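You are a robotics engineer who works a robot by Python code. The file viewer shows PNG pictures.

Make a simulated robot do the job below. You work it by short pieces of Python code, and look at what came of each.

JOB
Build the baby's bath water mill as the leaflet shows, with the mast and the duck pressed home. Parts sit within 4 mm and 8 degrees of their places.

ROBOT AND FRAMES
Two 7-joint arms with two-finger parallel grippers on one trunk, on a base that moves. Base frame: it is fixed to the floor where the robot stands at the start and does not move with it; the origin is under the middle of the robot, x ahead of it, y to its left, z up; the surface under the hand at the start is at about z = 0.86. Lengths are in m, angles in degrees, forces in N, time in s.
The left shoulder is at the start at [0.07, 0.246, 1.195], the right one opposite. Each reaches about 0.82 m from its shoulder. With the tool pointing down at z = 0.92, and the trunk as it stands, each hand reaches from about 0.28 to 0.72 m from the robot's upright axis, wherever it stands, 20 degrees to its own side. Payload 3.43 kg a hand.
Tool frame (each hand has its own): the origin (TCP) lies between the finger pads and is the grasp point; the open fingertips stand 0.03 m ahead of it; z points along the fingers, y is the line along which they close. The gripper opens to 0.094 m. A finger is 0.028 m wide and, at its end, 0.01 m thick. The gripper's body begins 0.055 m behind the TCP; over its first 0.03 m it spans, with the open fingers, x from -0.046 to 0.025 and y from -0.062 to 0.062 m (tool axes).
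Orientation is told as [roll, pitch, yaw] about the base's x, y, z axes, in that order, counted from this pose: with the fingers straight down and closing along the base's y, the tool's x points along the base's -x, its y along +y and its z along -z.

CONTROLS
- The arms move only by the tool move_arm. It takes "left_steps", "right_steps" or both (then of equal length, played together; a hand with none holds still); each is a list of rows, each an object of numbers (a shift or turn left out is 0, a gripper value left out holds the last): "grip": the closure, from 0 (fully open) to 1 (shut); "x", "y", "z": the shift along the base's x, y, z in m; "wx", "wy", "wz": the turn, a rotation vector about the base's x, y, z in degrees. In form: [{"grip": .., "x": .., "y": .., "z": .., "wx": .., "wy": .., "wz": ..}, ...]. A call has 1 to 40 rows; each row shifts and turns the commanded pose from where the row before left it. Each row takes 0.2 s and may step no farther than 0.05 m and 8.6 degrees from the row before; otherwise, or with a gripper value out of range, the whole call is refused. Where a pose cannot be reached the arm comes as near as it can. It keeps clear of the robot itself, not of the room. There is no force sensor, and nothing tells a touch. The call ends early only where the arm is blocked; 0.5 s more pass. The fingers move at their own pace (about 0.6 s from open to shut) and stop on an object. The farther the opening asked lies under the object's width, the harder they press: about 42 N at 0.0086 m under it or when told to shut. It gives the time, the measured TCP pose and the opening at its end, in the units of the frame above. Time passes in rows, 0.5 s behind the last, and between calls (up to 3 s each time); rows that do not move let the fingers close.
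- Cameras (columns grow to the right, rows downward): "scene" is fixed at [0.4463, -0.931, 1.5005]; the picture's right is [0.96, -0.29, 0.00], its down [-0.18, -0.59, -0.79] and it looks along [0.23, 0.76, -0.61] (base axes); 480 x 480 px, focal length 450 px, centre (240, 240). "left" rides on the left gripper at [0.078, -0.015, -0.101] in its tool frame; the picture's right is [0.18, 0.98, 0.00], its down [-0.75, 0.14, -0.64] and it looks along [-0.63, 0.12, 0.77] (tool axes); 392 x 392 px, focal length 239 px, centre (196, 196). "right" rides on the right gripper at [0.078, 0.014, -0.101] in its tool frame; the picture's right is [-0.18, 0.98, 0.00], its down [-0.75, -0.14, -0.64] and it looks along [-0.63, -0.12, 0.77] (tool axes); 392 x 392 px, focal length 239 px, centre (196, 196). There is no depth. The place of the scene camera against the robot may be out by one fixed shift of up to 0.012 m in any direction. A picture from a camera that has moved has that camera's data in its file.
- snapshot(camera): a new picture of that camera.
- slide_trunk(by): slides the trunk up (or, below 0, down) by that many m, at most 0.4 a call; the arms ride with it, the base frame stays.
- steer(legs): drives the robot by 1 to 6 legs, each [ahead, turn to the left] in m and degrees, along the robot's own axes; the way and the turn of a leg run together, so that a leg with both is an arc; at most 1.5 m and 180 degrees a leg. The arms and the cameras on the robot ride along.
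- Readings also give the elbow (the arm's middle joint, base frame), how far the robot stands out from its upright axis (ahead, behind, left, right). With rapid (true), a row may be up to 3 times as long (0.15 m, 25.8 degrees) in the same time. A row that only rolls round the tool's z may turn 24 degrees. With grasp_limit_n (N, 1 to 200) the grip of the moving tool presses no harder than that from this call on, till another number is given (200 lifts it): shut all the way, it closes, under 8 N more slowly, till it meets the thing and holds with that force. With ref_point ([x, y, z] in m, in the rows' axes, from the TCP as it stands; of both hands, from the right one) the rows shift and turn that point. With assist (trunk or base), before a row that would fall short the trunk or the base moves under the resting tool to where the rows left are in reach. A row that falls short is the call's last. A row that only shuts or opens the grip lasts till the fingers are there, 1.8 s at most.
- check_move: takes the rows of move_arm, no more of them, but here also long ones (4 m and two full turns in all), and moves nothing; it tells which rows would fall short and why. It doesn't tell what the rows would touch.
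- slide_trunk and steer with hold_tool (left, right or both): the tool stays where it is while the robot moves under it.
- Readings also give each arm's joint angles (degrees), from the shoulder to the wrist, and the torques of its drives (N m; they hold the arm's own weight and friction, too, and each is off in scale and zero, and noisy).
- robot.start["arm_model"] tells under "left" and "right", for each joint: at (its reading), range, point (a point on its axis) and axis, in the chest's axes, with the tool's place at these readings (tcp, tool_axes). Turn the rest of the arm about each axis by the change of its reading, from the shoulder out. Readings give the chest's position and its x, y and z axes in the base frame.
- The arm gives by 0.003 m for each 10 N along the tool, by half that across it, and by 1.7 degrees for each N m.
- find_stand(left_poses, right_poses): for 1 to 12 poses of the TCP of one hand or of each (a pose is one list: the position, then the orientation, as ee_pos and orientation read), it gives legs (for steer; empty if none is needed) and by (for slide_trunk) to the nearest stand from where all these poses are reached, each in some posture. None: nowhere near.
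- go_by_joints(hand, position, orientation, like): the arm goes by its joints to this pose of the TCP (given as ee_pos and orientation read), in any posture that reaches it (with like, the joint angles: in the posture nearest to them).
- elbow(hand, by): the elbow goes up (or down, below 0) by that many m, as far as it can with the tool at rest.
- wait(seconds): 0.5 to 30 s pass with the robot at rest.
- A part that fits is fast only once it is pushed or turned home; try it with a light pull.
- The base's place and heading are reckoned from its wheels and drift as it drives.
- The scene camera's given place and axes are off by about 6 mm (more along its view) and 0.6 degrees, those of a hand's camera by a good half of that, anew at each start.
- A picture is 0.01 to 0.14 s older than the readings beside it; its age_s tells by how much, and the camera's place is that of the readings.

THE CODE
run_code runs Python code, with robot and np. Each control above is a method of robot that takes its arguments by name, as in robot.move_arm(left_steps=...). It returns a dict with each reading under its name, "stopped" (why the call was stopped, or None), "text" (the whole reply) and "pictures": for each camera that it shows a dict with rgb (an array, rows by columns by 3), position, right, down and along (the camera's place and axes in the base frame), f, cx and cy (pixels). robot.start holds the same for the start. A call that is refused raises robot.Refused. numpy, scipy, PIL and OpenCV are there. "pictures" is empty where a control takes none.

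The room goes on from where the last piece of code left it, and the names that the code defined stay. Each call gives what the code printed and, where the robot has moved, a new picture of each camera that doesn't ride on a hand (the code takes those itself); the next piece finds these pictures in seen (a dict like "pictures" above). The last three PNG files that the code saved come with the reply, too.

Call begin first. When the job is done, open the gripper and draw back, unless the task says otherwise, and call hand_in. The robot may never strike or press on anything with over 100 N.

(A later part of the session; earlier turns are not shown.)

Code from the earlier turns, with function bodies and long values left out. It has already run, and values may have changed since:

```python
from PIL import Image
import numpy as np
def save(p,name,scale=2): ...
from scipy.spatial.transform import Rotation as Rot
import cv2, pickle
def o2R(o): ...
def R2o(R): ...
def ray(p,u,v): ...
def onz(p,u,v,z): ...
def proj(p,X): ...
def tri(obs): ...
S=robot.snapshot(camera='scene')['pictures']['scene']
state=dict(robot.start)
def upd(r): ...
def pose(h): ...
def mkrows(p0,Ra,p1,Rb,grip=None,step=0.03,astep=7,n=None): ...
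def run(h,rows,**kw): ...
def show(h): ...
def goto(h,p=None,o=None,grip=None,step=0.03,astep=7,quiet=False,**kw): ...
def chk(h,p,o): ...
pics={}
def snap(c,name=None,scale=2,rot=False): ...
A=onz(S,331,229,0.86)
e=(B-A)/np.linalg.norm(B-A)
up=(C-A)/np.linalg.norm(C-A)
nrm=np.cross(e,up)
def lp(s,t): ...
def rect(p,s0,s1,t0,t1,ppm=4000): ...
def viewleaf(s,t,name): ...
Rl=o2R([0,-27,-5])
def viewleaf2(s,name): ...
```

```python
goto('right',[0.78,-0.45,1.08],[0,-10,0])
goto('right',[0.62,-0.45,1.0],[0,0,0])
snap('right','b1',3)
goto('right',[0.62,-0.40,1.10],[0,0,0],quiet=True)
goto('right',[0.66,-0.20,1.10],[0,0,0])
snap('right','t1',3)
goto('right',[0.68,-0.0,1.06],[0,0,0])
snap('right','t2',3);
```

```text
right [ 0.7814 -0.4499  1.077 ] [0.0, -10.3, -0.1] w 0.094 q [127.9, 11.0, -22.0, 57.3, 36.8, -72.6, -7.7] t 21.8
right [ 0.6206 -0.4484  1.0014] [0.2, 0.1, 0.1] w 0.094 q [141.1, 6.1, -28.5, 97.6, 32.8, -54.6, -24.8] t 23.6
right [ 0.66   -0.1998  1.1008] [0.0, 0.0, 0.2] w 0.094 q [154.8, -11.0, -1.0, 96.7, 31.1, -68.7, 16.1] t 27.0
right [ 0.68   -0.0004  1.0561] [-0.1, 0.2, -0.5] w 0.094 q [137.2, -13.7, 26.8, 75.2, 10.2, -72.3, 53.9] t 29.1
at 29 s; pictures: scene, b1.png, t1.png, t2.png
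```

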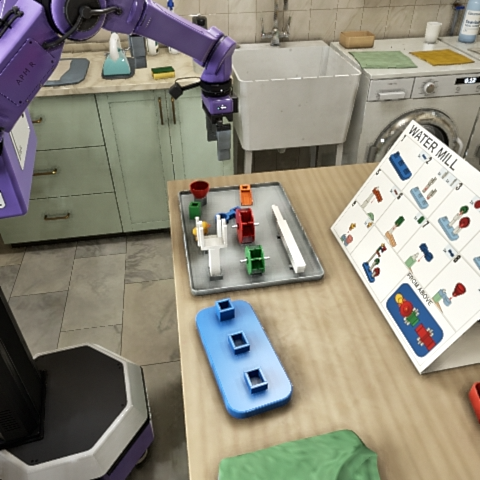

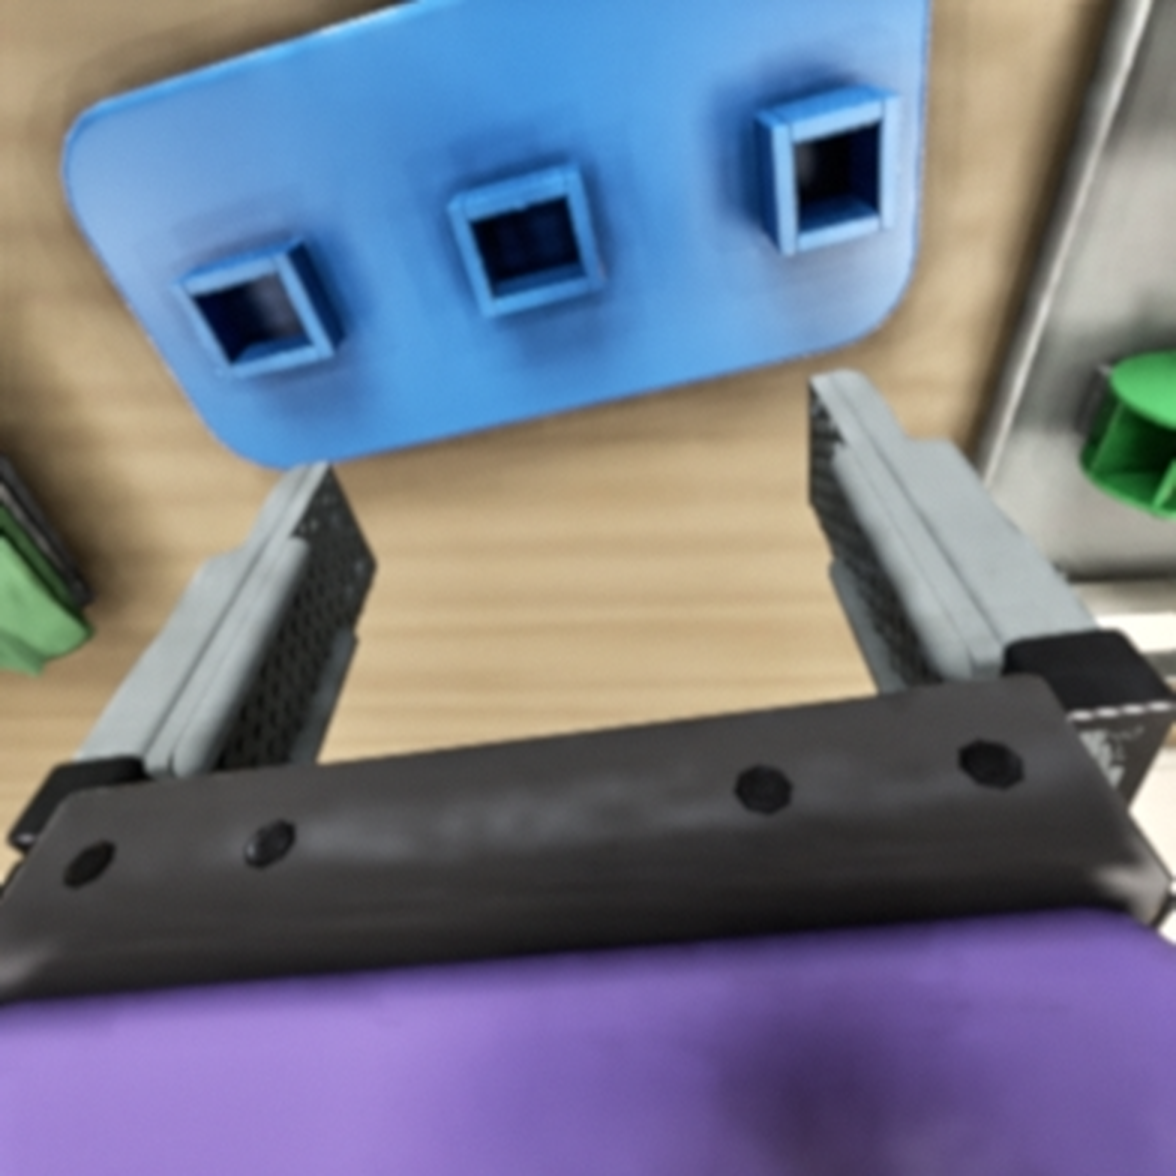

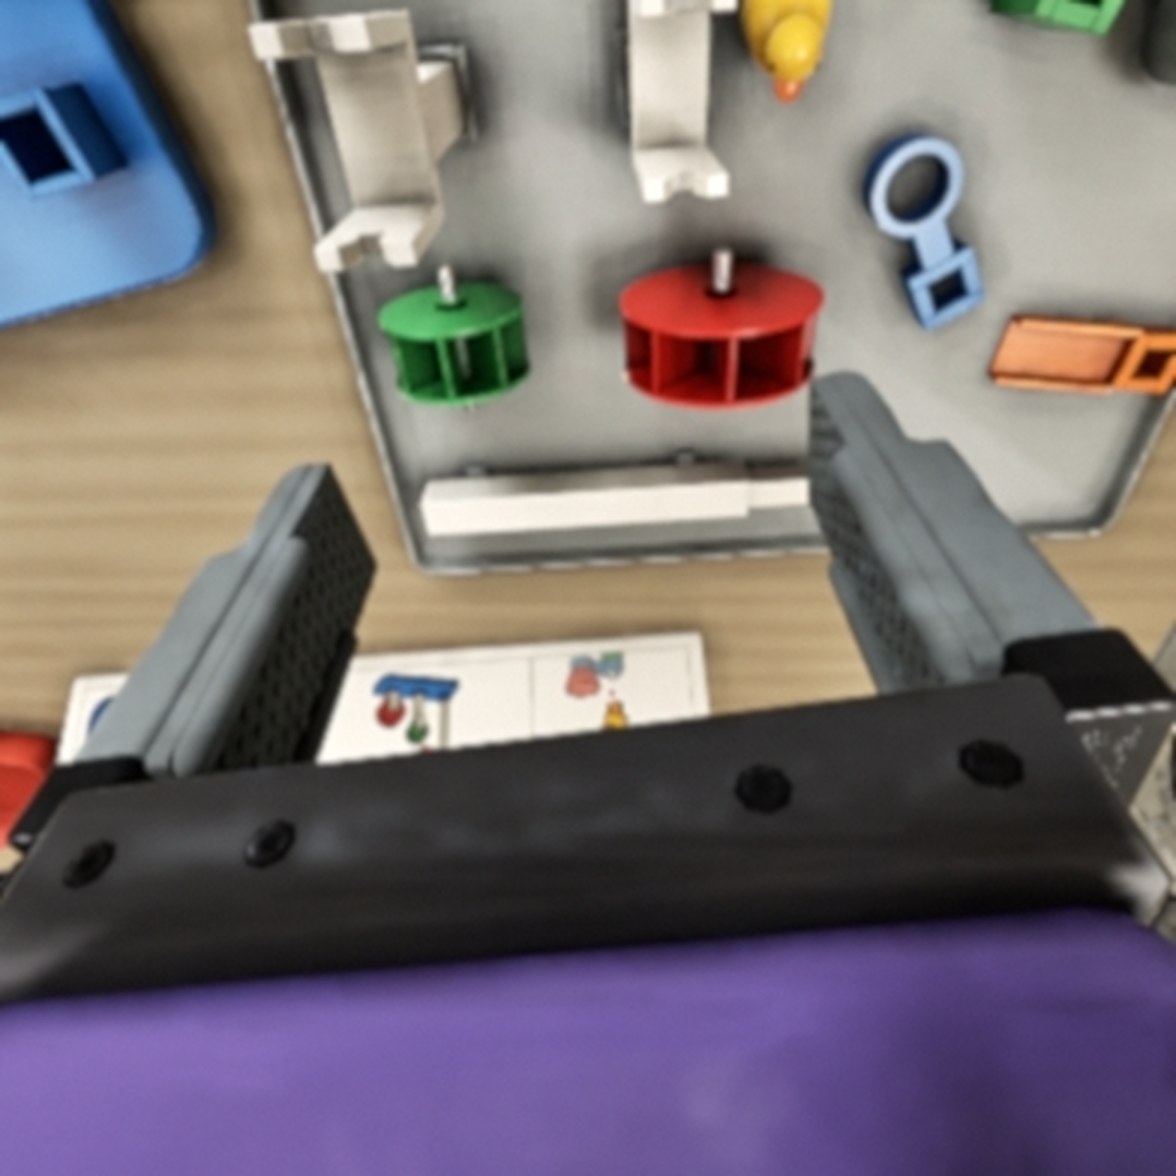

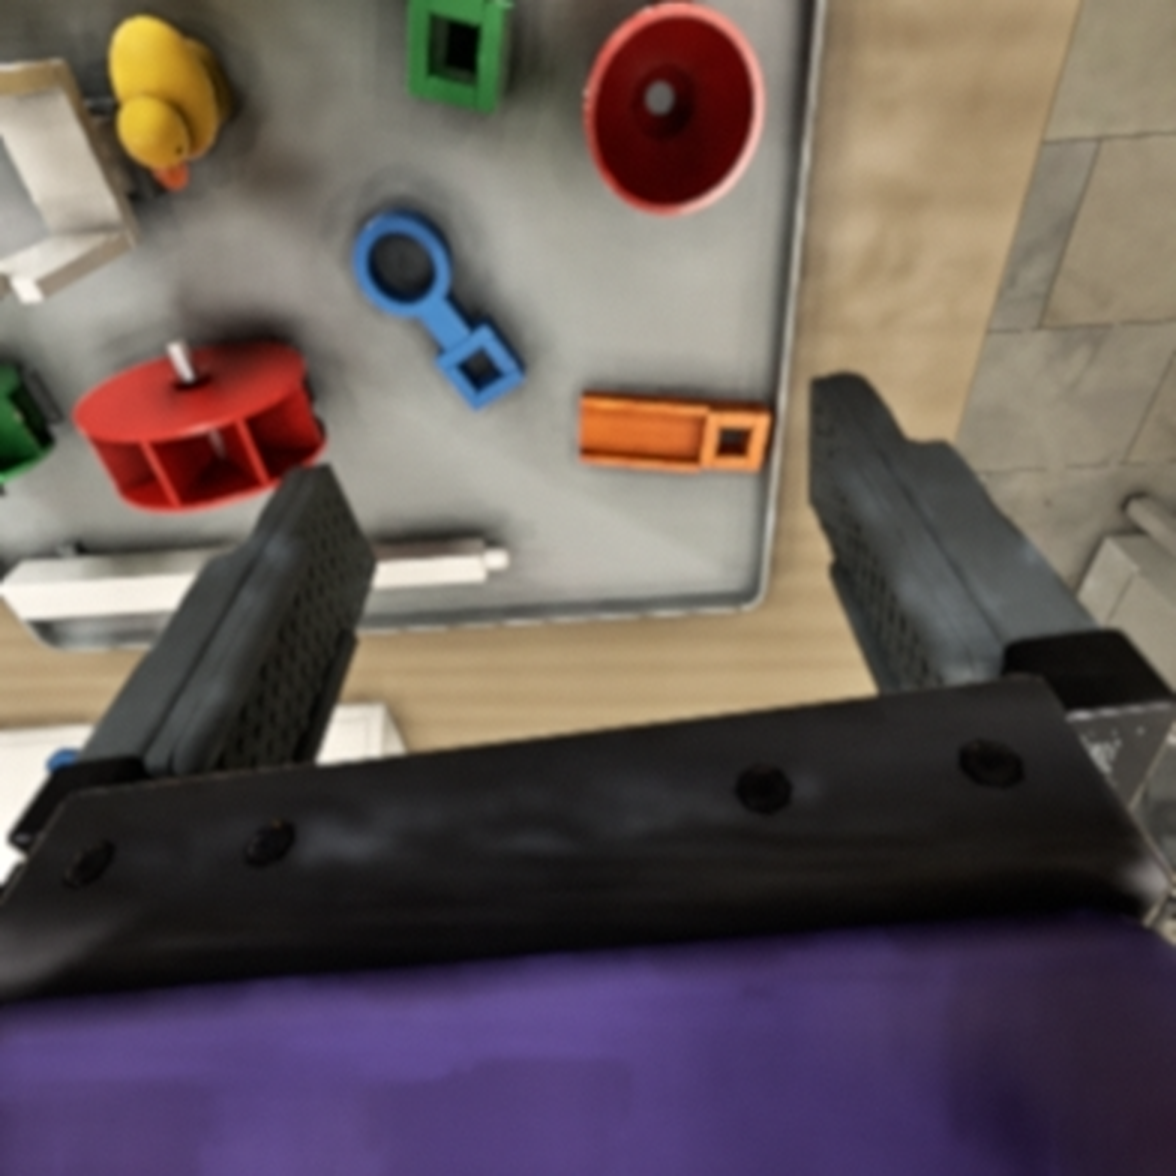

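```python
goto('right',[0.66,-0.10,1.12],[0,0,0],quiet=True)
goto('right',[0.62,-0.45,1.12],[0,0,0],quiet=True)
def lookpose(T,yaw,pitch,dist,ang=18,side=0.014):
    R=o2R([0,pitch,yaw]); a=np.radians(ang)
    d=R@np.array([-np.sin(a),-np.sign(side)*0.05,np.cos(a)]); d/=np.linalg.norm(d)
    cam=np.array(T)-dist*d
    return cam-R@np.array([0.078,side,-0.101]),R
T=[0.595,-0.455,0.90]
views=[(0,0,0.24),(0,-20,0.22),(50,0,0.22),(90,0,0.25),(90,15,0.22),(0,18,0.22),(-50,0,0.25),(-90,5,0.27)]
for i,(y,pt,ds) in enumerate(views):
    p,R=lookpose(T,y,pt,ds); print(p)
    goto('right',p,R)
    snap('right','c%d'%i,1)
def sheet(names,fn,cols=3,crop=(0,0,392,260),scale=1.3):
    w=int((crop[2]-crop[0])*scale);h=int((crop[3]-crop[1])*scale)
    im=Image.new('RGB',(w*cols,h*((len(names)+cols-1)//cols)))
    for i,n in enumerate(names):
        im.paste(Image.fromarray(pics[n]['rgb']).crop(crop).resize((w,h),Image.LANCZOS),((i%cols)*w,(i//cols)*h))
    im.save(fn)
import os
for i in range(len(views)): os.remove('c%d.png'%i)
sheet(['c%d'%i for i in range(len(views))],'sheet.png')
```

```text
[ 0.5989 -0.457   1.027 ]
right [ 0.5965 -0.4562  1.0254] [-0.2, 0.0, 0.0] w 0.094 q [160.4, 39.1, -11.1, 102.4, -23.0, -63.0, 16.2] t 34.9
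[ 0.5676 -0.458   1.0049]
right [ 0.5679 -0.4566  1.0043] [0.2, -20.1, -0.4] w 0.094 q [170.1, 30.8, -29.2, 121.3, -20.1, -22.1, -10.5] t 36.1
[ 0.6038 -0.4492  1.008 ]
right [ 0.604  -0.4488  1.0086] [0.0, 0.0, 50.2] w 0.094 q [156.4, 37.8, -9.7, 101.5, -22.4, -60.1, -34.7] t 38.0
[ 0.5965 -0.4542  1.0365]
right [ 0.5969 -0.4548  1.036 ] [-0.2, 0.0, 90.0] w 0.094 q [163.6, 46.6, -6.7, 102.4, -29.8, -70.7, -65.3] t 39.7
[ 0.598  -0.4173  1.0017]
right [ 0.5991 -0.4183  1.0015] [0.1, 14.8, 89.9] w 0.094 q [154.4, 32.3, -2.9, 110.5, -42.6, -59.5, -49.6] t 40.9
[ 0.638  -0.458   0.9996]
right [ 0.6377 -0.4569  1.0012] [0.3, 18.2, 0.1] w 0.094 q [133.3, 23.0, -9.9, 75.9, 9.2, -84.9, 9.1] t 43.9
[ 0.5944 -0.4566  1.0365]
right [ 0.5946 -0.4581  1.0368] [-0.5, 0.0, -50.0] w 0.094 q [152.8, 13.3, -25.7, 102.5, 15.2, -55.7, 35.7] t 46.0
[ 0.5945 -0.4632  1.0553]
right [ 0.5937 -0.4626  1.0554] [0.2, 5.2, -90.2] w 0.094 q [151.3, 10.0, -31.4, 99.2, 31.4, -64.1, 66.8] t 47.7
at 48 s; pictures: scene, sheet.png
```

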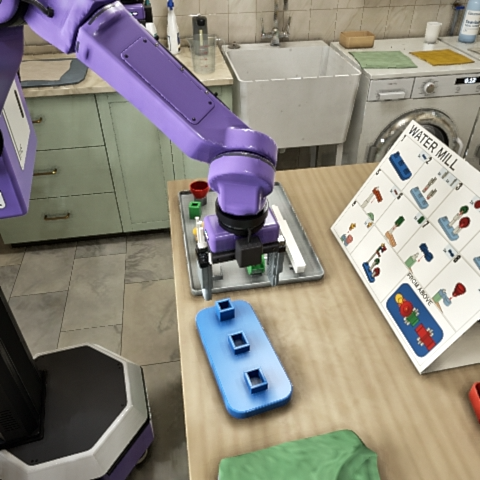

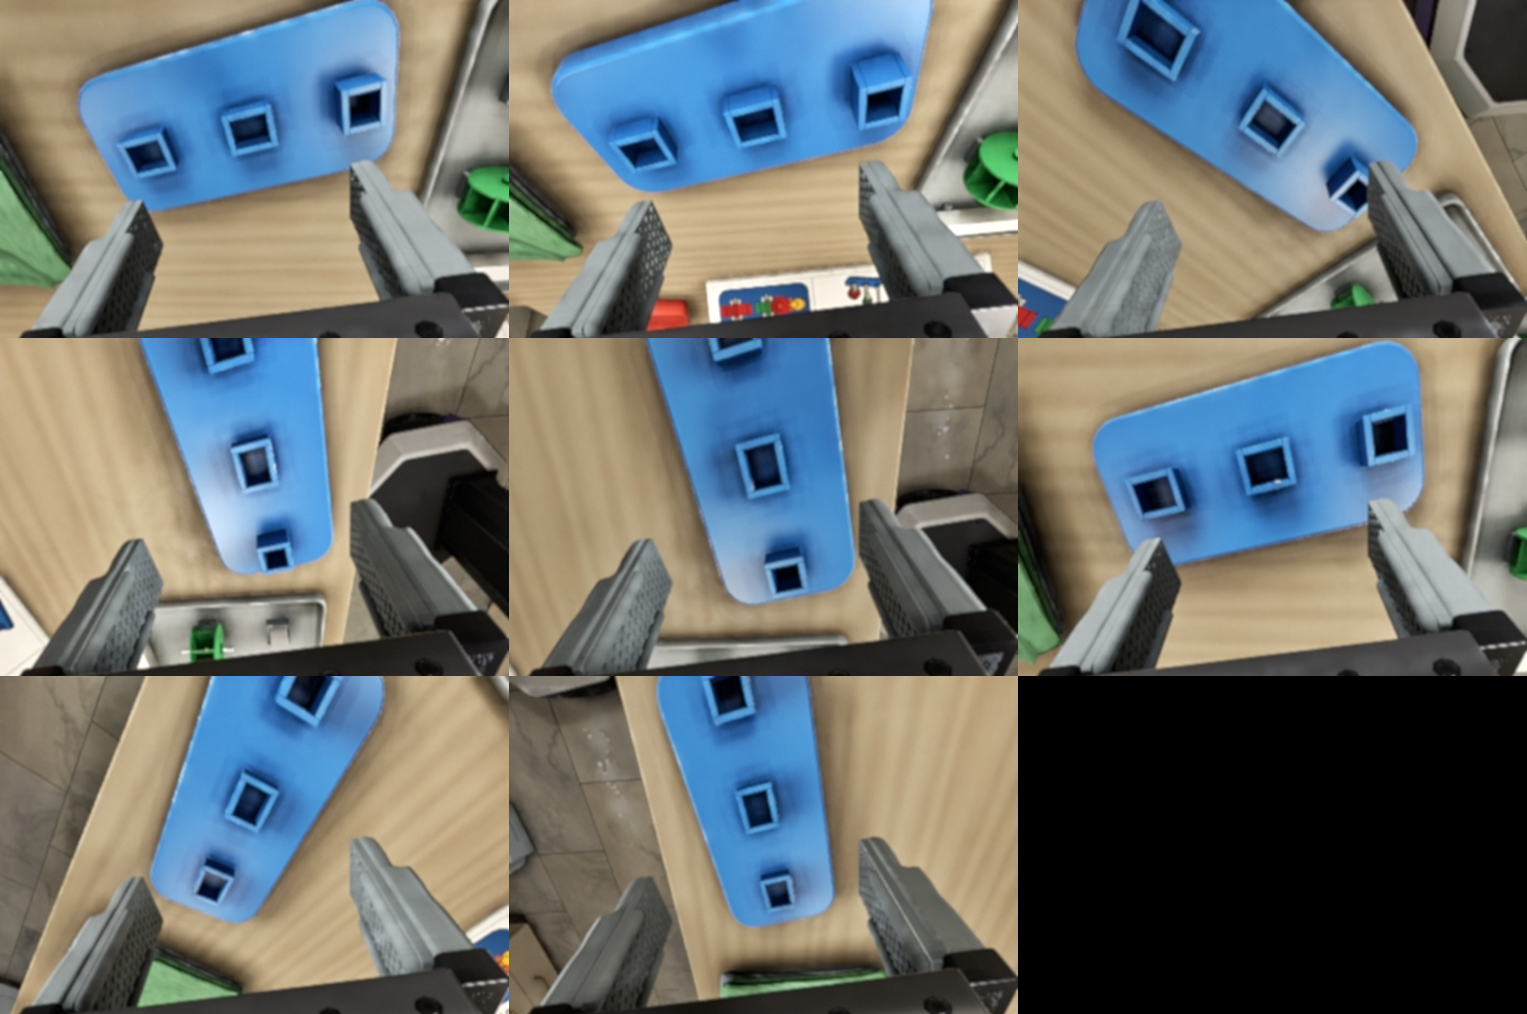

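```python
goto('right',[0.60,-0.46,1.14],[0,0,0])
def zoom(p,box,fn,scale=6):
    if isinstance(p,str): p=pics[p]
    im=Image.fromarray(p['rgb']).crop(box).resize((int((box[2]-box[0])*scale),int((box[3]-box[1])*scale)),Image.BICUBIC)
    if fn: im.save(fn)
    return im
zoom('c3',(100,170,280,260),'a.png')
p=snap('scene');zoom(p,(170,170,330,300),'b.png');
```

```text
right [ 0.6014 -0.4602  1.1414] [0.0, -0.2, 0.3] w 0.094 q [166.5, 22.1, -18.3, 95.5, 4.0, -76.6, 4.9] t 50.7
at 51 s; pictures: scene, a.png, b.png
```

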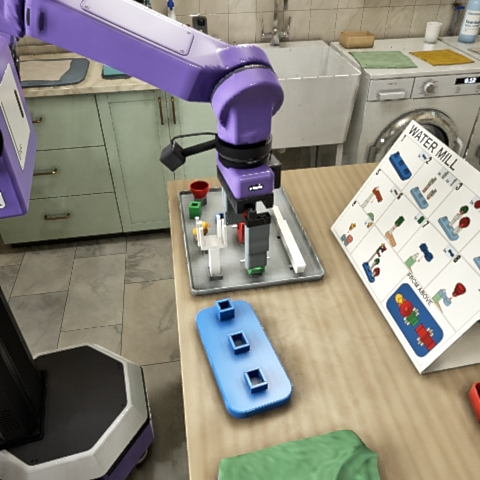

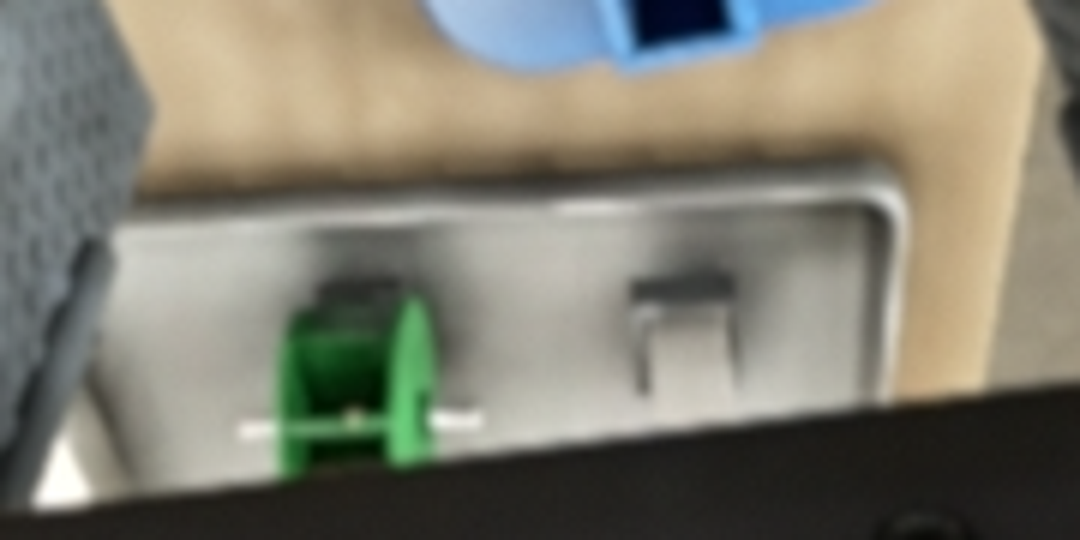

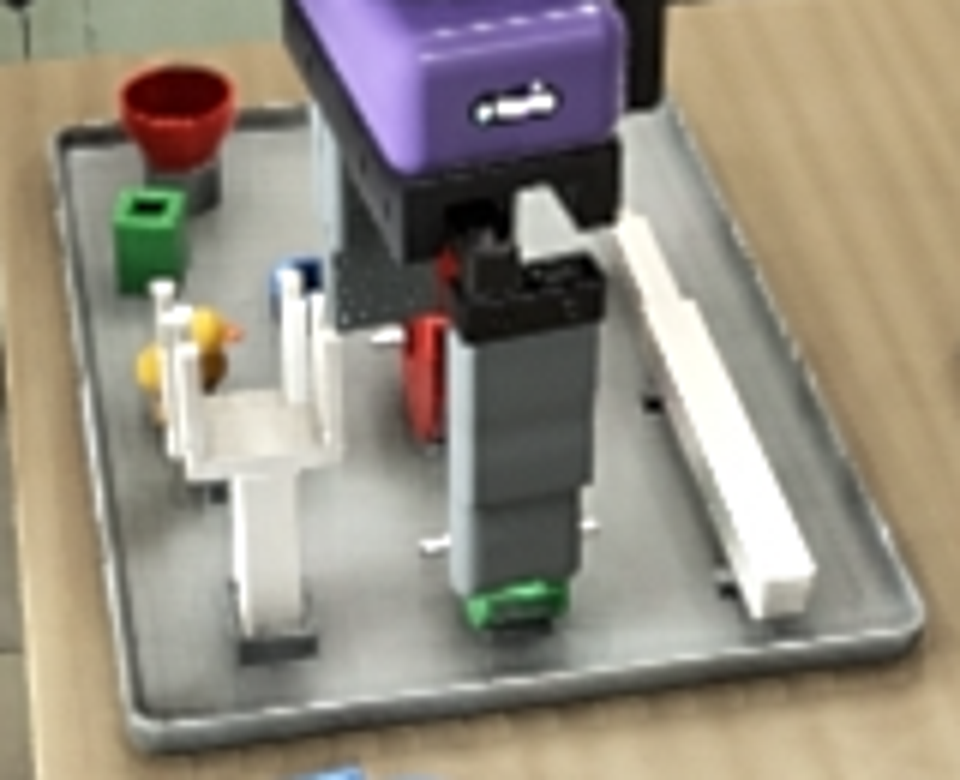

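```python
def sp(n,x,y):
    i=int(n[1:]); return (pics[n],(x-509*(i%3))/1.3,(y-338*(i//3))/1.3)
print(tri([sp('c0',250,128),sp('c1',755,121),sp('c3',254,465),sp('c7',757,807),sp('c5',1266,465)]))
print(tri([sp('c0',147,154),sp('c1',643,151),sp('c2',1158,35),sp('c7',777,891),sp('c5',1155,493)]))
print(tri([sp('c0',363,105),sp('c1',884,105),sp('c3',275,556),sp('c4',787,576),sp('c5',1388,436)]))
for n in ['c0','c3','c7']:
    p=pics[n]; t,R=p['tcp']; print(R.T@(p['position']-t), R.T@p['right'],R.T@p['down'],R.T@p['along'])
```

```text
(array([ 0.5913, -0.4594,  0.8921]), [array([ 0.5, -0.4]), array([3., 1.]), array([ 4.4, -2.5]), array([3.1, 1.9]), array([1.2, 0.8])])
(array([ 0.5942, -0.5399,  0.895 ]), [array([ 0.2, -1.4]), array([2.5, 0.3]), array([ 1.1, -1.9]), array([2.1, 2.8]), array([ 1.3, -0.8])])
(array([ 0.5897, -0.3809,  0.902 ]), [array([1.2, 2.4]), array([1.3, 0.1]), array([ 1.5, -1. ]), array([ 1.8, -2.2]), array([0.9, 2.5])])
[ 0.0779  0.0129 -0.1001] [-0.1808  0.9835 -0.0035] [-0.7532 -0.1407 -0.6426] [-0.6325 -0.1135  0.7662]
[ 0.0787  0.0165 -0.0997] [-0.1843  0.9829  0.0011] [-0.7534 -0.1405 -0.6424] [-0.6312 -0.1192  0.7663]
[ 0.0756  0.0157 -0.1006] [-0.1839  0.983  -0.0002] [-0.7524 -0.1409 -0.6434] [-0.6324 -0.1183  0.7655]
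at 51 s; pictures: none, as the robot has not moved
```

```python
r=robot.snapshot(camera='right');print(r.keys())
for i in range(4):
    r=upd(robot.wait(seconds=0.5)); show('right')
    p=snap('right'); t,R=p['tcp']; print(p['position'],R.T@(p['position']-t), R.T@p['right'],R.T@p['along'])
for i in range(4):
    goto('right',[0.60,-0.46+0.02*(i%2),1.14],[0,0,0])
    p=snap('right'); t,R=p['tcp']; print(p['position'],R.T@(p['position']-t), R.T@p['right'],R.T@p['along'])
    r=upd(robot.wait(seconds=0.5)); show('right')
    p=snap('right'); t,R=p['tcp']; print(p['position'],R.T@(p['position']-t), R.T@p['right'],R.T@p['along'])
```

```text
dict_keys(['stopped', 'text', 'taken', 'pictures'])
right [ 0.6015 -0.4603  1.1411] [0.1, 0.0, 0.2] w 0.094 q [166.5, 22.1, -18.3, 95.5, 4.1, -76.7, 5.0] t 51.2
[ 0.5224 -0.4482  1.2405] [ 0.0791  0.0125 -0.0994] [-0.1838  0.983  -0.0001] [-0.6325 -0.1182  0.7655]
right [ 0.6015 -0.4604  1.141 ] [0.1, 0.0, 0.2] w 0.094 q [166.5, 22.1, -18.3, 95.5, 4.1, -76.7, 5.0] t 51.7
[ 0.5224 -0.4483  1.2404] [ 0.0791  0.0125 -0.0994] [-0.1842  0.9829 -0.0001] [-0.6323 -0.1184  0.7656]
right [ 0.6015 -0.4604  1.141 ] [0.1, 0.0, 0.2] w 0.094 q [166.5, 22.1, -18.3, 95.5, 4.1, -76.7, 5.0] t 52.2
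[ 0.5225 -0.4483  1.2404] [ 0.079   0.0125 -0.0994] [-0.1842  0.9829 -0.0001] [-0.6323 -0.1185  0.7656]
right [ 0.6016 -0.4605  1.141 ] [0.1, 0.0, 0.2] w 0.094 q [166.5, 22.1, -18.3, 95.5, 4.1, -76.7, 5.0] t 52.8
[ 0.5225 -0.4483  1.2404] [ 0.0791  0.0126 -0.0994] [-0.1842  0.9829 -0.0001] [-0.6323 -0.1184  0.7656]
right [ 0.5996 -0.4613  1.1388] [0.1, 0.0, 0.2] w 0.094 q [166.8, 22.0, -18.5, 96.1, 3.9, -76.3, 4.9] t 53.3
[ 0.521  -0.4465  1.2394] [ 0.0785  0.0152 -0.1006] [-0.1842  0.983   0.0006] [-0.6314 -0.1188  0.7663]
right [ 0.5997 -0.4613  1.1389] [0.1, 0.0, 0.2] w 0.094 q [166.8, 22.0, -18.5, 96.1, 3.9, -76.3, 4.9] t 53.8
[ 0.5211 -0.4465  1.2395] [ 0.0785  0.0152 -0.1006] [-0.1844  0.9829  0.0005] [-0.6316 -0.119   0.7661]
right [ 0.6005 -0.4389  1.1389] [0.0, -0.2, -0.3] w 0.094 q [167.3, 19.8, -17.1, 98.6, 4.7, -75.0, 6.9] t 54.6
[ 0.5202 -0.4252  1.2393] [ 0.08    0.0133 -0.1007] [-0.1846  0.9828  0.    ] [-0.6299 -0.1182  0.7677]
right [ 0.6006 -0.4389  1.1394] [-0.1, -0.1, -0.3] w 0.094 q [167.3, 19.8, -17.1, 98.5, 4.8, -75.1, 6.9] t 55.1
[ 0.5209 -0.4259  1.239 ] [ 0.0796  0.0124 -0.0998] [-0.1847  0.9828  0.0005] [-0.6293 -0.1186  0.7681]
right [ 0.5985 -0.4609  1.142 ] [0.0, -0.1, 0.2] w 0.094 q [166.9, 21.7, -18.7, 96.1, 4.1, -76.3, 4.7] t 55.9
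[ 0.52   -0.4473  1.2394] [ 0.0783  0.0139 -0.0975] [-0.1832  0.9831  0.0018] [-0.6313 -0.119   0.7663]
right [ 0.5985 -0.4612  1.1417] [0.0, -0.1, 0.2] w 0.094 q [166.9, 21.7, -18.7, 96.2, 4.1, -76.3, 4.8] t 56.4
[ 0.52   -0.4476  1.2391] [ 0.0783  0.0139 -0.0975] [-0.1836  0.983   0.0018] [-0.6312 -0.1193  0.7663]
right [ 0.5999 -0.4393  1.1384] [-0.2, -0.1, -0.3] w 0.094 q [167.1, 19.5, -17.2, 98.4, 5.0, -75.1, 6.7] t 57.3
[ 0.5228 -0.4252  1.2398] [ 0.077   0.0133 -0.1016] [-0.1847  0.9829 -0.0005] [-0.6307 -0.118   0.7669]
right [ 0.6    -0.4392  1.1384] [-0.2, -0.1, -0.3] w 0.094 q [167.1, 19.6, -17.2, 98.3, 5.1, -75.1, 6.7] t 57.8
[ 0.523  -0.4251  1.2399] [ 0.0769  0.0133 -0.1017] [-0.1845  0.9829 -0.0009] [-0.6306 -0.1177  0.767 ]
at 58 s; pictures: scene
```

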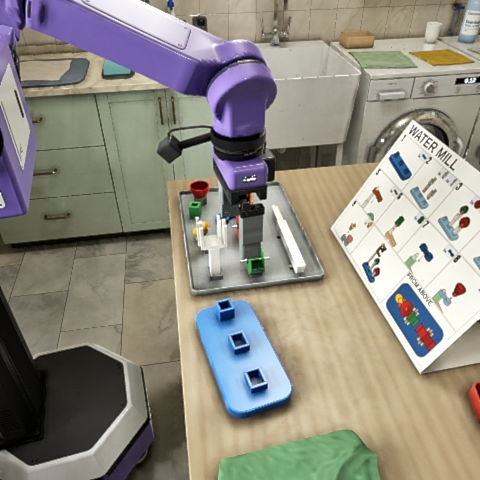

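```python
from scipy.optimize import least_squares
from scipy.ndimage import map_coordinates, gaussian_filter
def camR(p): 
    M=np.stack([p['right'],p['down'],p['along']],1); U,_,Vt=np.linalg.svd(M); return U@Vt
def corr(p,m,n=None):
    q=dict(p); R=camR(p)
    pos=p['position']+R@m[:3]; R=R@Rot.from_rotvec(m[3:6]).as_matrix()
    if n is not None:
        pos=pos+n[:3]; R=Rot.from_rotvec(n[3:6]).as_matrix()@R
    q['position']=pos;q['right'],q['down'],q['along']=R.T
    return q
def Rz(a): return Rot.from_euler('z',a,degrees=True).as_matrix()
def samp(img,uv): return map_coordinates(img,[uv[...,1]-0.5,uv[...,0]-0.5],order=3,mode='nearest')
def find_edge(img,uv,nrm2,rng,pol):
    # pol +1: brighter along +normal, 0: either
    ts=np.arange(-rng,rng+.01,0.25)
    pts=uv[:,None,:]+ts[None,:,None]*nrm2[:,None,:]
    g=samp(img,pts+0.5*nrm2[:,None,:])-samp(img,pts-0.5*nrm2[:,None,:])
    g=np.abs(g) if pol==0 else g*pol
    k=g.argmax(1); ok=(k>0)&(k<len(ts)-1); k=np.clip(k,1,len(ts)-2); i=np.arange(len(k))
    a,b,c=g[i,k-1],g[i,k],g[i,k+1]; off=0.5*(a-c)/np.minimum(a-2*b+c,-1e-6)
    t=ts[k]+np.clip(off,-1,1)*0.25
    return uv+t[:,None]*nrm2,b*ok
# finger/body mask of right camera (open gripper)
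maskR=np.ones((392,392),np.uint8)
cv2.fillPoly(maskR,[np.array([[0,262],[22,248],[64,182],[96,151],[114,151],[128,188],[120,215],[108,252],[290,226],[274,190],[266,166],[266,120],[292,120],[305,143],[320,143],[368,206],[392,206],[392,392],[0,392]])],0)
def sock_pts(g,ns=7):
    # g: yaw, then per socket x,y,z,a,b
    P=[];N=[];I=[]
    Rg=Rz(g[0])
    for s in range(3):
        x,y,z,a,b=g[1+5*s:6+5*s]
        for ax,sg in[(0,1),(0,-1),(1,1),(1,-1)]:
            for t in np.linspace(-.65,.65,ns):
                l=np.array([sg*a,t*b,0]) if ax==0 else np.array([t*a,sg*b,0])
                P.append(np.array([x,y,z])+Rg@l); N.append(Rg[:,1-ax]*1.0); I.append(Rg[:,ax]*sg)
    return np.array(P),np.array(N),np.array(I)
def normals(q,P,Tn,Out):
    uv=proj(q,P); t=proj(q,P+1e-3*Tn)-uv; t/=np.linalg.norm(t,axis=1)[:,None]
    n=np.stack([-t[:,1],t[:,0]],1); s=np.sign(((proj(q,P+1e-3*Out)-uv)*n).sum(1)); return uv,n*s[:,None]
def inmask(uv,mask):
    ok=(uv>5).all(1)&(uv<mask.shape[0]-5).all(1); u=np.clip(uv,0,mask.shape[0]-1).astype(int)
    return ok&(mask[u[:,1],u[:,0]]>0)
names=['c%d'%i for i in range(8)]+['b1']
g=np.array([1.5, 0.5897,-0.3809,0.902,0.011,0.011, 0.5913,-0.4594,0.8921,0.012,0.012, 0.5942,-0.5399,0.893,0.012,0.012])
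m=np.zeros(6); nz=np.zeros((len(names),6))
for it,rng in enumerate([6,5,4,3,2,2]):
    P,Tn,Out=sock_pts(g); obs=[]
    for i,n in enumerate(names):
        q=corr(pics[n],m,nz[i]); uv,nn=normals(q,P,Tn,Out)
        img=gaussian_filter(pics[n]['rgb'][...,1:].astype(float).mean(2),0.6)
        e_,st=find_edge(img,uv,nn,rng,1); ok=inmask(uv,maskR)&(st>10)
        obs.append((ok,e_,nn))
    def res(x,parts=False):
        g_=x[:16];m_=x[16:22];nz_=x[22:].reshape(-1,6); P,_,_=sock_pts(g_); out=[]
        for i,n in enumerate(names):
            ok,e_,nn=obs[i]; out.append((((proj(corr(pics[n],m_,nz_[i]),P)-e_)*nn).sum(1))[ok]/0.6)
        if parts: return out
        out+= [m_[:3]/0.003,m_[3:]/0.006,(nz_[:,:3]/0.0008).ravel(),(nz_[:,3:]/0.002).ravel()]
        return np.concatenate(out)
    sol=least_squares(res,np.r_[g,m,nz.ravel()],loss='soft_l1',x_scale=np.r_[1,np.ones(21+nz.size)*1e-3],max_nfev=15)
    g=sol.x[:16];m=sol.x[16:22];nz=sol.x[22:].reshape(-1,6)
print(g[0],g[1:].reshape(3,5));print('mount',m[:3]*1e3,np.degrees(m[3:]));print(np.c_[nz[:,:3]*1e3,np.degrees(nz[:,3:])].round(2))
print([round(float(np.std(o)*0.6),2) for o in res(sol.x,True)])
```

```text
3.152924178034584 [[ 0.588  -0.3805  0.906   0.0097  0.0097]
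 [ 0.5918 -0.4574  0.8962  0.0099  0.0129]
 [ 0.5959 -0.5371  0.8966  0.01    0.013 ]]
mount [ 2.6265 -1.755   2.5388] [ 0.0531  0.0204 -0.017 ]
[[-0.51 -0.41 -0.37 -0.03  0.06 -0.08]
 [ 0.41  0.64  1.25  0.01 -0.08  0.04]
 [ 1.42  0.04 -0.25  0.03 -0.04 -0.02]
 [ 0.05 -0.29  0.37 -0.01 -0.01  0.07]
 [-0.78 -0.29 -0.17 -0.04  0.04  0.04]
 [ 0.19 -0.55 -0.94 -0.02 -0.02  0.01]
 [ 0.1  -0.13  0.03 -0.01 -0.01 -0.01]
 [-0.16  0.37  0.52  0.01  0.02 -0.02]
 [-0.27  1.   -0.13  0.05  0.05 -0.03]]
[0.12, 0.13, 0.19, 0.25, 0.24, 0.17, 0.16, 0.1, 0.14]
at 58 s; pictures: none, as the robot has not moved
```

```python
mount={'right':m.copy(),'left':np.zeros(6)}
G=g.copy()
# tool-frame camera (nominal + correction)
def toolcam(h):
    s=1 if h=='right' else -1
    Rs=[];ts=[]
    for n,p in pics.items():
        if 'tcp' in p and p.get('hand','right')==h:
            t,R=p['tcp']; Rs.append(R.T@camR(p)); ts.append(R.T@(p['position']-t))
    Rm=Rot.from_matrix(np.array(Rs)).mean().as_matrix(); tm=np.mean(ts,0)
    return dict(position=tm,right=Rm[:,0],down=Rm[:,1],along=Rm[:,2],f=238.6,cx=196.,cy=196.),np.std(ts,0),len(ts)
tc,sd,nn_=toolcam('right');print(tc,sd,nn_)
TC={'right':corr(tc,mount['right'])}; print(TC)
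for X in [(0.014,-0.047,0.03),(-0.014,-0.047,0.03),(0.014,0.047,0.03),(-0.014,0.047,0.03)]:
    print(X,proj(tc,X)*3,proj(TC['right'],X)*3)
cmd={}
def sync(h): cmd[h]=pose(h)
sync('right');sync('left')
def goto(h,p=None,o=None,grip=None,step=0.03,astep=7,quiet=False,n=None,**kw):
    p0,Ra=cmd[h]
    if p is None: p=p0
    p=np.array(p,float)
    Rb=Ra if o is None else (np.array(o) if np.shape(o)==(3,3) else o2R(o))
    r=run(h,mkrows(p0,Ra,p,Rb,grip,step,astep,n),**kw)
    cmd[h]=(p,Rb)
    t,R=pose(h); ep=(t-p)*1e3; er=Rot.from_matrix(R@Rb.T).as_rotvec(degrees=True)
    if r.get('stopped') or np.linalg.norm(ep)>8: print('!!',r['text'])
    if not quiet: print(h,'cmd',p,R2o(Rb).round(1),'err',ep.round(1),er.round(1),'w',state[h+'_width'],'q',state[h+'_joint angles'])
    return r
def snap(c,name=None,scale=0,rot=False):
    r=robot.snapshot(camera=c); p=r['pictures'][c]
    if c!='scene': p['tcp']=pose(c); p['cmd']=cmd[c]; p['hand']=c; p['q']=state[c+'_joint angles']
    if name:
        pics[name]=p
        if scale:
            im=Image.fromarray(np.asarray(p['rgb']).astype(np.uint8))
            if rot: im=im.rotate(180)
            im.resize((int(im.width*scale),int(im.height*scale)),Image.LANCZOS).save(name+'.png')
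    return p
def C(n):
    p=pics[n] if isinstance(n,str) else n
    return corr(p,mount[p.get('hand','right')])
o1=[(C('t1'),x/3,y/3) for x,y in [(330,270)]]
print(tri([(C('t1'),265/3,42/3),(S,170+165/6,170+350/6)]))
print(tri([(C('t1'),412/3,252/3),(S,170+320/6,170+297/6)]))
print(tri([(C('t1'),712/3,186/3),(S,170+290/6,170+272/6)]))
```

```text
{'position': array([ 0.0784,  0.0137, -0.1004]), 'right': array([-0.1838,  0.983 , -0.0001]), 'down': array([-0.7535, -0.141 , -0.6421]), 'along': array([-0.6312, -0.1179,  0.7666]), 'f': 238.6, 'cx': 196.0, 'cy': 196.0} [0.0011 0.0013 0.0009] 18
{'right': {'position': array([ 0.0776,  0.0162, -0.0973]), 'right': array([-0.1834,  0.983 , -0.0002]), 'down': array([-0.7542, -0.1408, -0.6414]), 'along': array([-0.6306, -0.1175,  0.7672]), 'f': 238.6, 'cx': 196.0, 'cy': 196.0}}
(0.014, -0.047, 0.03) [356.2395 458.9075] [339.0356 465.8934]
(-0.014, -0.047, 0.03) [403.2569 563.9682] [388.5734 571.907 ]
(0.014, 0.047, 0.03) [821.2371 379.0496] [811.3598 385.2642]
(-0.014, 0.047, 0.03) [818.3995 500.7962] [809.5916 508.3575]
(array([ 0.5731, -0.2539,  0.9983]), [array([ -2.9, -11.7]), array([ 3.2, -0.3])])
(array([ 0.624 , -0.2376,  0.9974]), [array([-0.6, -3.3]), array([ 1.2, -0.4])])
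(array([ 0.6336, -0.1546,  0.9501]), [array([-0. , -2.3]), array([ 0.8, -0.2])])
at 58 s; pictures: none, as the robot has not moved
```

```python
vs=[([0.54,-0.21,1.07],[0,-10,-7]),([0.62,-0.21,1.07],[0,12,-7]),([0.60,-0.28,1.07],[0,-10,83]),([0.60,-0.17,1.07],[0,5,83]),([0.60,-0.15,1.07],[0,-10,-90]),([0.60,-0.24,1.07],[0,10,-90])]
goto('right',[0.58,-0.30,1.12],[0,0,0],quiet=True)
for i,(p,o) in enumerate(vs):
    goto('right',p,o); snap('right','f%d'%i)
sheet(['f%d'%i for i in range(6)],'sheet.png',cols=2,scale=1.9)
```

```text
!! t: 60.3
left_ee_pos: [0.5436, 0.2505, 1.1996]
left_orientation: [0.0, 0.0, -0.1]
left_width: 0.094
left_joint angles: [163.1, 53.8, 40.8, 115.9, -15.1, -110.3, 80.1]
left_joint torques: [11.1, -5.53, 6.47, -6.55, 0.11, -0.03, 0.03]
left_elbow: [0.2848, 0.4664, 1.366]
right_ee_pos: [0.5681, -0.2736, 1.1063]
right_orientation: [0.2, -2.9, -1.9]
right_width: 0.094
right_joint angles: [169.6, -18.5, -13.3, 120.7, 43.1, -61.9, -7.5]
right_joint torques: [9.1, 2.55, -2.78, -6.84, -0.11, -0.21, 0.01]
right_elbow: [0.2914, -0.1591, 1.4612]
right hand out of reach, approached as far as the arm can: row 2 (row 2: the arm would meet the robot's body; short by 0.023 m and 2.0 degrees)
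right joints allow a turn about the tool's z of: [0.0, -160.0]
trunk travel left (down, up): [-0.775, 0.065]
robot x, y, heading: [0.1418, -0.0005, -0.1]
stands out: [0.47, 0.272, 0.548, 0.335]
chest position: [0.1429, 0.0014, 1.1949]
chest axes: [[1.0, -0.0011, -0.0002], [0.0011, 1.0, -0.0001], [0.0002, 0.0001, 1.0]]
right cmd [ 0.54 -0.21  1.07] [  0. -10.  -7.] err [ 28.1 -63.6  36.3] [0.7 7.1 5.1] w 0.094 q [169.6, -18.5, -13.3, 120.7, 43.1, -61.9, -7.5]
!! t: 61.7
left_ee_pos: [0.5439, 0.2505, 1.1995]
left_orientation: [0.0, 0.0, 0.0]
left_width: 0.094
left_joint angles: [163.2, 53.8, 40.8, 115.8, -15.0, -110.3, 80.1]
left_joint torques: [10.54, -5.98, 6.57, -6.75, 0.19, -0.11, 0.01]
left_elbow: [0.2848, 0.4664, 1.366]
right_ee_pos: [0.6508, -0.2738, 1.1048]
right_orientation: [1.9, 19.2, -1.7]
right_width: 0.094
right_joint angles: [143.8, -5.9, -11.5, 82.4, 41.8, -99.1, 20.9]
right_joint torques: [15.8, 0.48, -1.63, -6.74, -0.07, -0.34, -0.05]
right_elbow: [0.408, -0.2232, 1.41]
right joints allow a turn about the tool's z of: [80.0, -280.0]
trunk travel left (down, up): [-0.775, 0.065]
robot x, y, heading: [0.1418, -0.0005, -0.1]
stands out: [0.626, 0.272, 0.548, 0.337]
chest position: [0.1431, 0.0013, 1.1945]
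chest axes: [[1.0, -0.0011, -0.0003], [0.0011, 1.0, 0.0], [0.0003, 0.0, 1.0]]
right cmd [ 0.62 -0.21  1.07] [ 0. 12. -7.] err [ 30.8 -63.8  34.8] [2.4 7.  4.8] w 0.094 q [143.8, -5.9, -11.5, 82.4, 41.8, -99.1, 20.9]
!! t: 65.0
left_ee_pos: [0.5435, 0.2504, 1.1997]
left_orientation: [0.0, 0.0, 0.0]
left_width: 0.094
left_joint angles: [163.2, 53.8, 40.8, 115.8, -14.9, -110.4, 80.1]
left_joint torques: [10.99, -5.86, 6.6, -6.53, 0.12, -0.07, 0.04]
left_elbow: [0.2884, 0.4682, 1.3647]
right_ee_pos: [0.6298, -0.3433, 1.1059]
right_orientation: [-0.2, -2.7, 88.2]
right_width: 0.094
right_joint angles: [161.2, 19.2, -3.8, 101.6, 2.5, -69.1, -70.6]
right_joint torques: [12.27, -3.41, 2.92, -6.91, -0.1, -0.08, -0.07]
right_elbow: [0.3271, -0.3436, 1.4433]
right joints allow a turn about the tool's z of: [190.0, -150.0]
trunk travel left (down, up): [-0.775, 0.065]
robot x, y, heading: [0.1418, -0.0005, -0.1]
stands out: [0.55, 0.272, 0.548, 0.452]
chest position: [0.1428, 0.0011, 1.1941]
chest axes: [[1.0, -0.001, -0.0001], [0.001, 1.0, 0.0002], [0.0001, -0.0002, 1.0]]
right cmd [ 0.6  -0.28  1.07] [  0. -10.  83.] err [ 29.8 -63.3  35.9] [-7.3  0.4  5.2] w 0.094 q [161.2, 19.2, -3.8, 101.6, 2.5, -69.1, -70.6]
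!! t: 66.4
left_ee_pos: [0.5435, 0.25, 1.2003]
left_orientation: [0.0, 0.0, 0.0]
left_width: 0.094
left_joint angles: [163.2, 53.8, 40.8, 115.8, -14.9, -110.4, 80.1]
left_joint torques: [10.89, -5.03, 6.54, -6.4, 0.08, -0.03, 0.01]
left_elbow: [0.2884, 0.4682, 1.3647]
right_ee_pos: [0.6285, -0.2318, 1.1054]
right_orientation: [1.3, 12.2, 88.3]
right_width: 0.094
right_joint angles: [159.0, -2.3, 7.1, 102.9, 5.3, -70.4, -53.6]
right_joint torques: [12.63, 2.06, 0.04, -6.77, -0.25, -0.18, -0.07]
right_elbow: [0.3421, -0.2316, 1.4516]
right joints allow a turn about the tool's z of: [60.0, -210.0]
trunk travel left (down, up): [-0.775, 0.065]
robot x, y, heading: [0.1418, -0.0005, -0.1]
stands out: [0.551, 0.272, 0.547, 0.31]
chest position: [0.1422, -0.0007, 1.1944]
chest axes: [[1.0, -0.001, 0.0001], [0.001, 1.0, 0.0008], [-0.0001, -0.0008, 1.0]]
right cmd [ 0.6  -0.17  1.07] [-0.  5. 83.] err [ 28.5 -61.8  35.4] [-7.1  1.8  5.1] w 0.094 q [159.0, -2.3, 7.1, 102.9, 5.3, -70.4, -53.6]
!! t: 71.8
left_ee_pos: [0.5442, 0.2513, 1.1988]
left_orientation: [0.0, 0.0, 0.0]
left_width: 0.094
left_joint angles: [163.1, 53.8, 40.8, 115.8, -15.0, -110.3, 80.1]
left_joint torques: [11.39, -6.03, 6.65, -6.76, 0.18, -0.06, 0.01]
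left_elbow: [0.2879, 0.4698, 1.3683]
right_ee_pos: [0.6302, -0.2123, 1.1047]
right_orientation: [-0.2, -3.0, -84.9]
right_width: 0.094
right_joint angles: [160.8, -11.3, -0.5, 104.1, 27.6, -66.5, 101.1]
right_joint torques: [12.29, 2.51, -1.44, -6.79, -0.16, -0.12, -0.02]
right_elbow: [0.3337, -0.1884, 1.454]
right joints allow a turn about the tool's z of: [30.0, -360.0]
trunk travel left (down, up): [-0.775, 0.065]
robot x, y, heading: [0.1418, -0.0005, -0.1]
stands out: [0.552, 0.272, 0.549, 0.31]
chest position: [0.1412, 0.0001, 1.1938]
chest axes: [[1.0, -0.001, -0.0001], [0.001, 1.0, -0.0004], [0.0001, 0.0004, 1.0]]
right cmd [ 0.6  -0.15  1.07] [ -0. -10. -90.] err [ 30.2 -62.3  34.7] [7.  0.5 5.1] w 0.094 q [160.8, -11.3, -0.5, 104.1, 27.6, -66.5, 101.1]
!! t: 73.0
left_ee_pos: [0.5437, 0.2504, 1.1986]
left_orientation: [0.0, 0.0, 0.0]
left_width: 0.094
left_joint angles: [163.2, 53.8, 40.8, 115.8, -15.0, -110.3, 80.1]
left_joint torques: [10.68, -6.01, 6.48, -6.65, 0.14, -0.09, 0.03]
left_elbow: [0.2879, 0.4698, 1.3683]
right_ee_pos: [0.6306, -0.306, 1.1057]
right_orientation: [1.7, 17.0, -84.6]
right_width: 0.094
right_joint angles: [159.1, 12.7, -9.7, 101.1, 29.4, -70.8, 85.8]
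right_joint torques: [11.55, -3.42, 1.72, -7.27, 0.15, -0.1, -0.01]
right_elbow: [0.3383, -0.3181, 1.4492]
right joints allow a turn about the tool's z of: [100.0, -320.0]
trunk travel left (down, up): [-0.775, 0.065]
robot x, y, heading: [0.1418, -0.0005, -0.1]
stands out: [0.552, 0.272, 0.548, 0.415]
chest position: [0.1419, -0.0, 1.1958]
chest axes: [[1.0, -0.001, 0.0], [0.001, 1.0, 0.0001], [0.0, -0.0001, 1.0]]
right cmd [ 0.6  -0.24  1.07] [  0.  10. -90.] err [ 30.6 -66.   35.7] [ 7.1 -1.3  5. ] w 0.094 q [159.1, 12.7, -9.7, 101.1, 29.4, -70.8, 85.8]
at 73 s; pictures: scene, sheet.png
```

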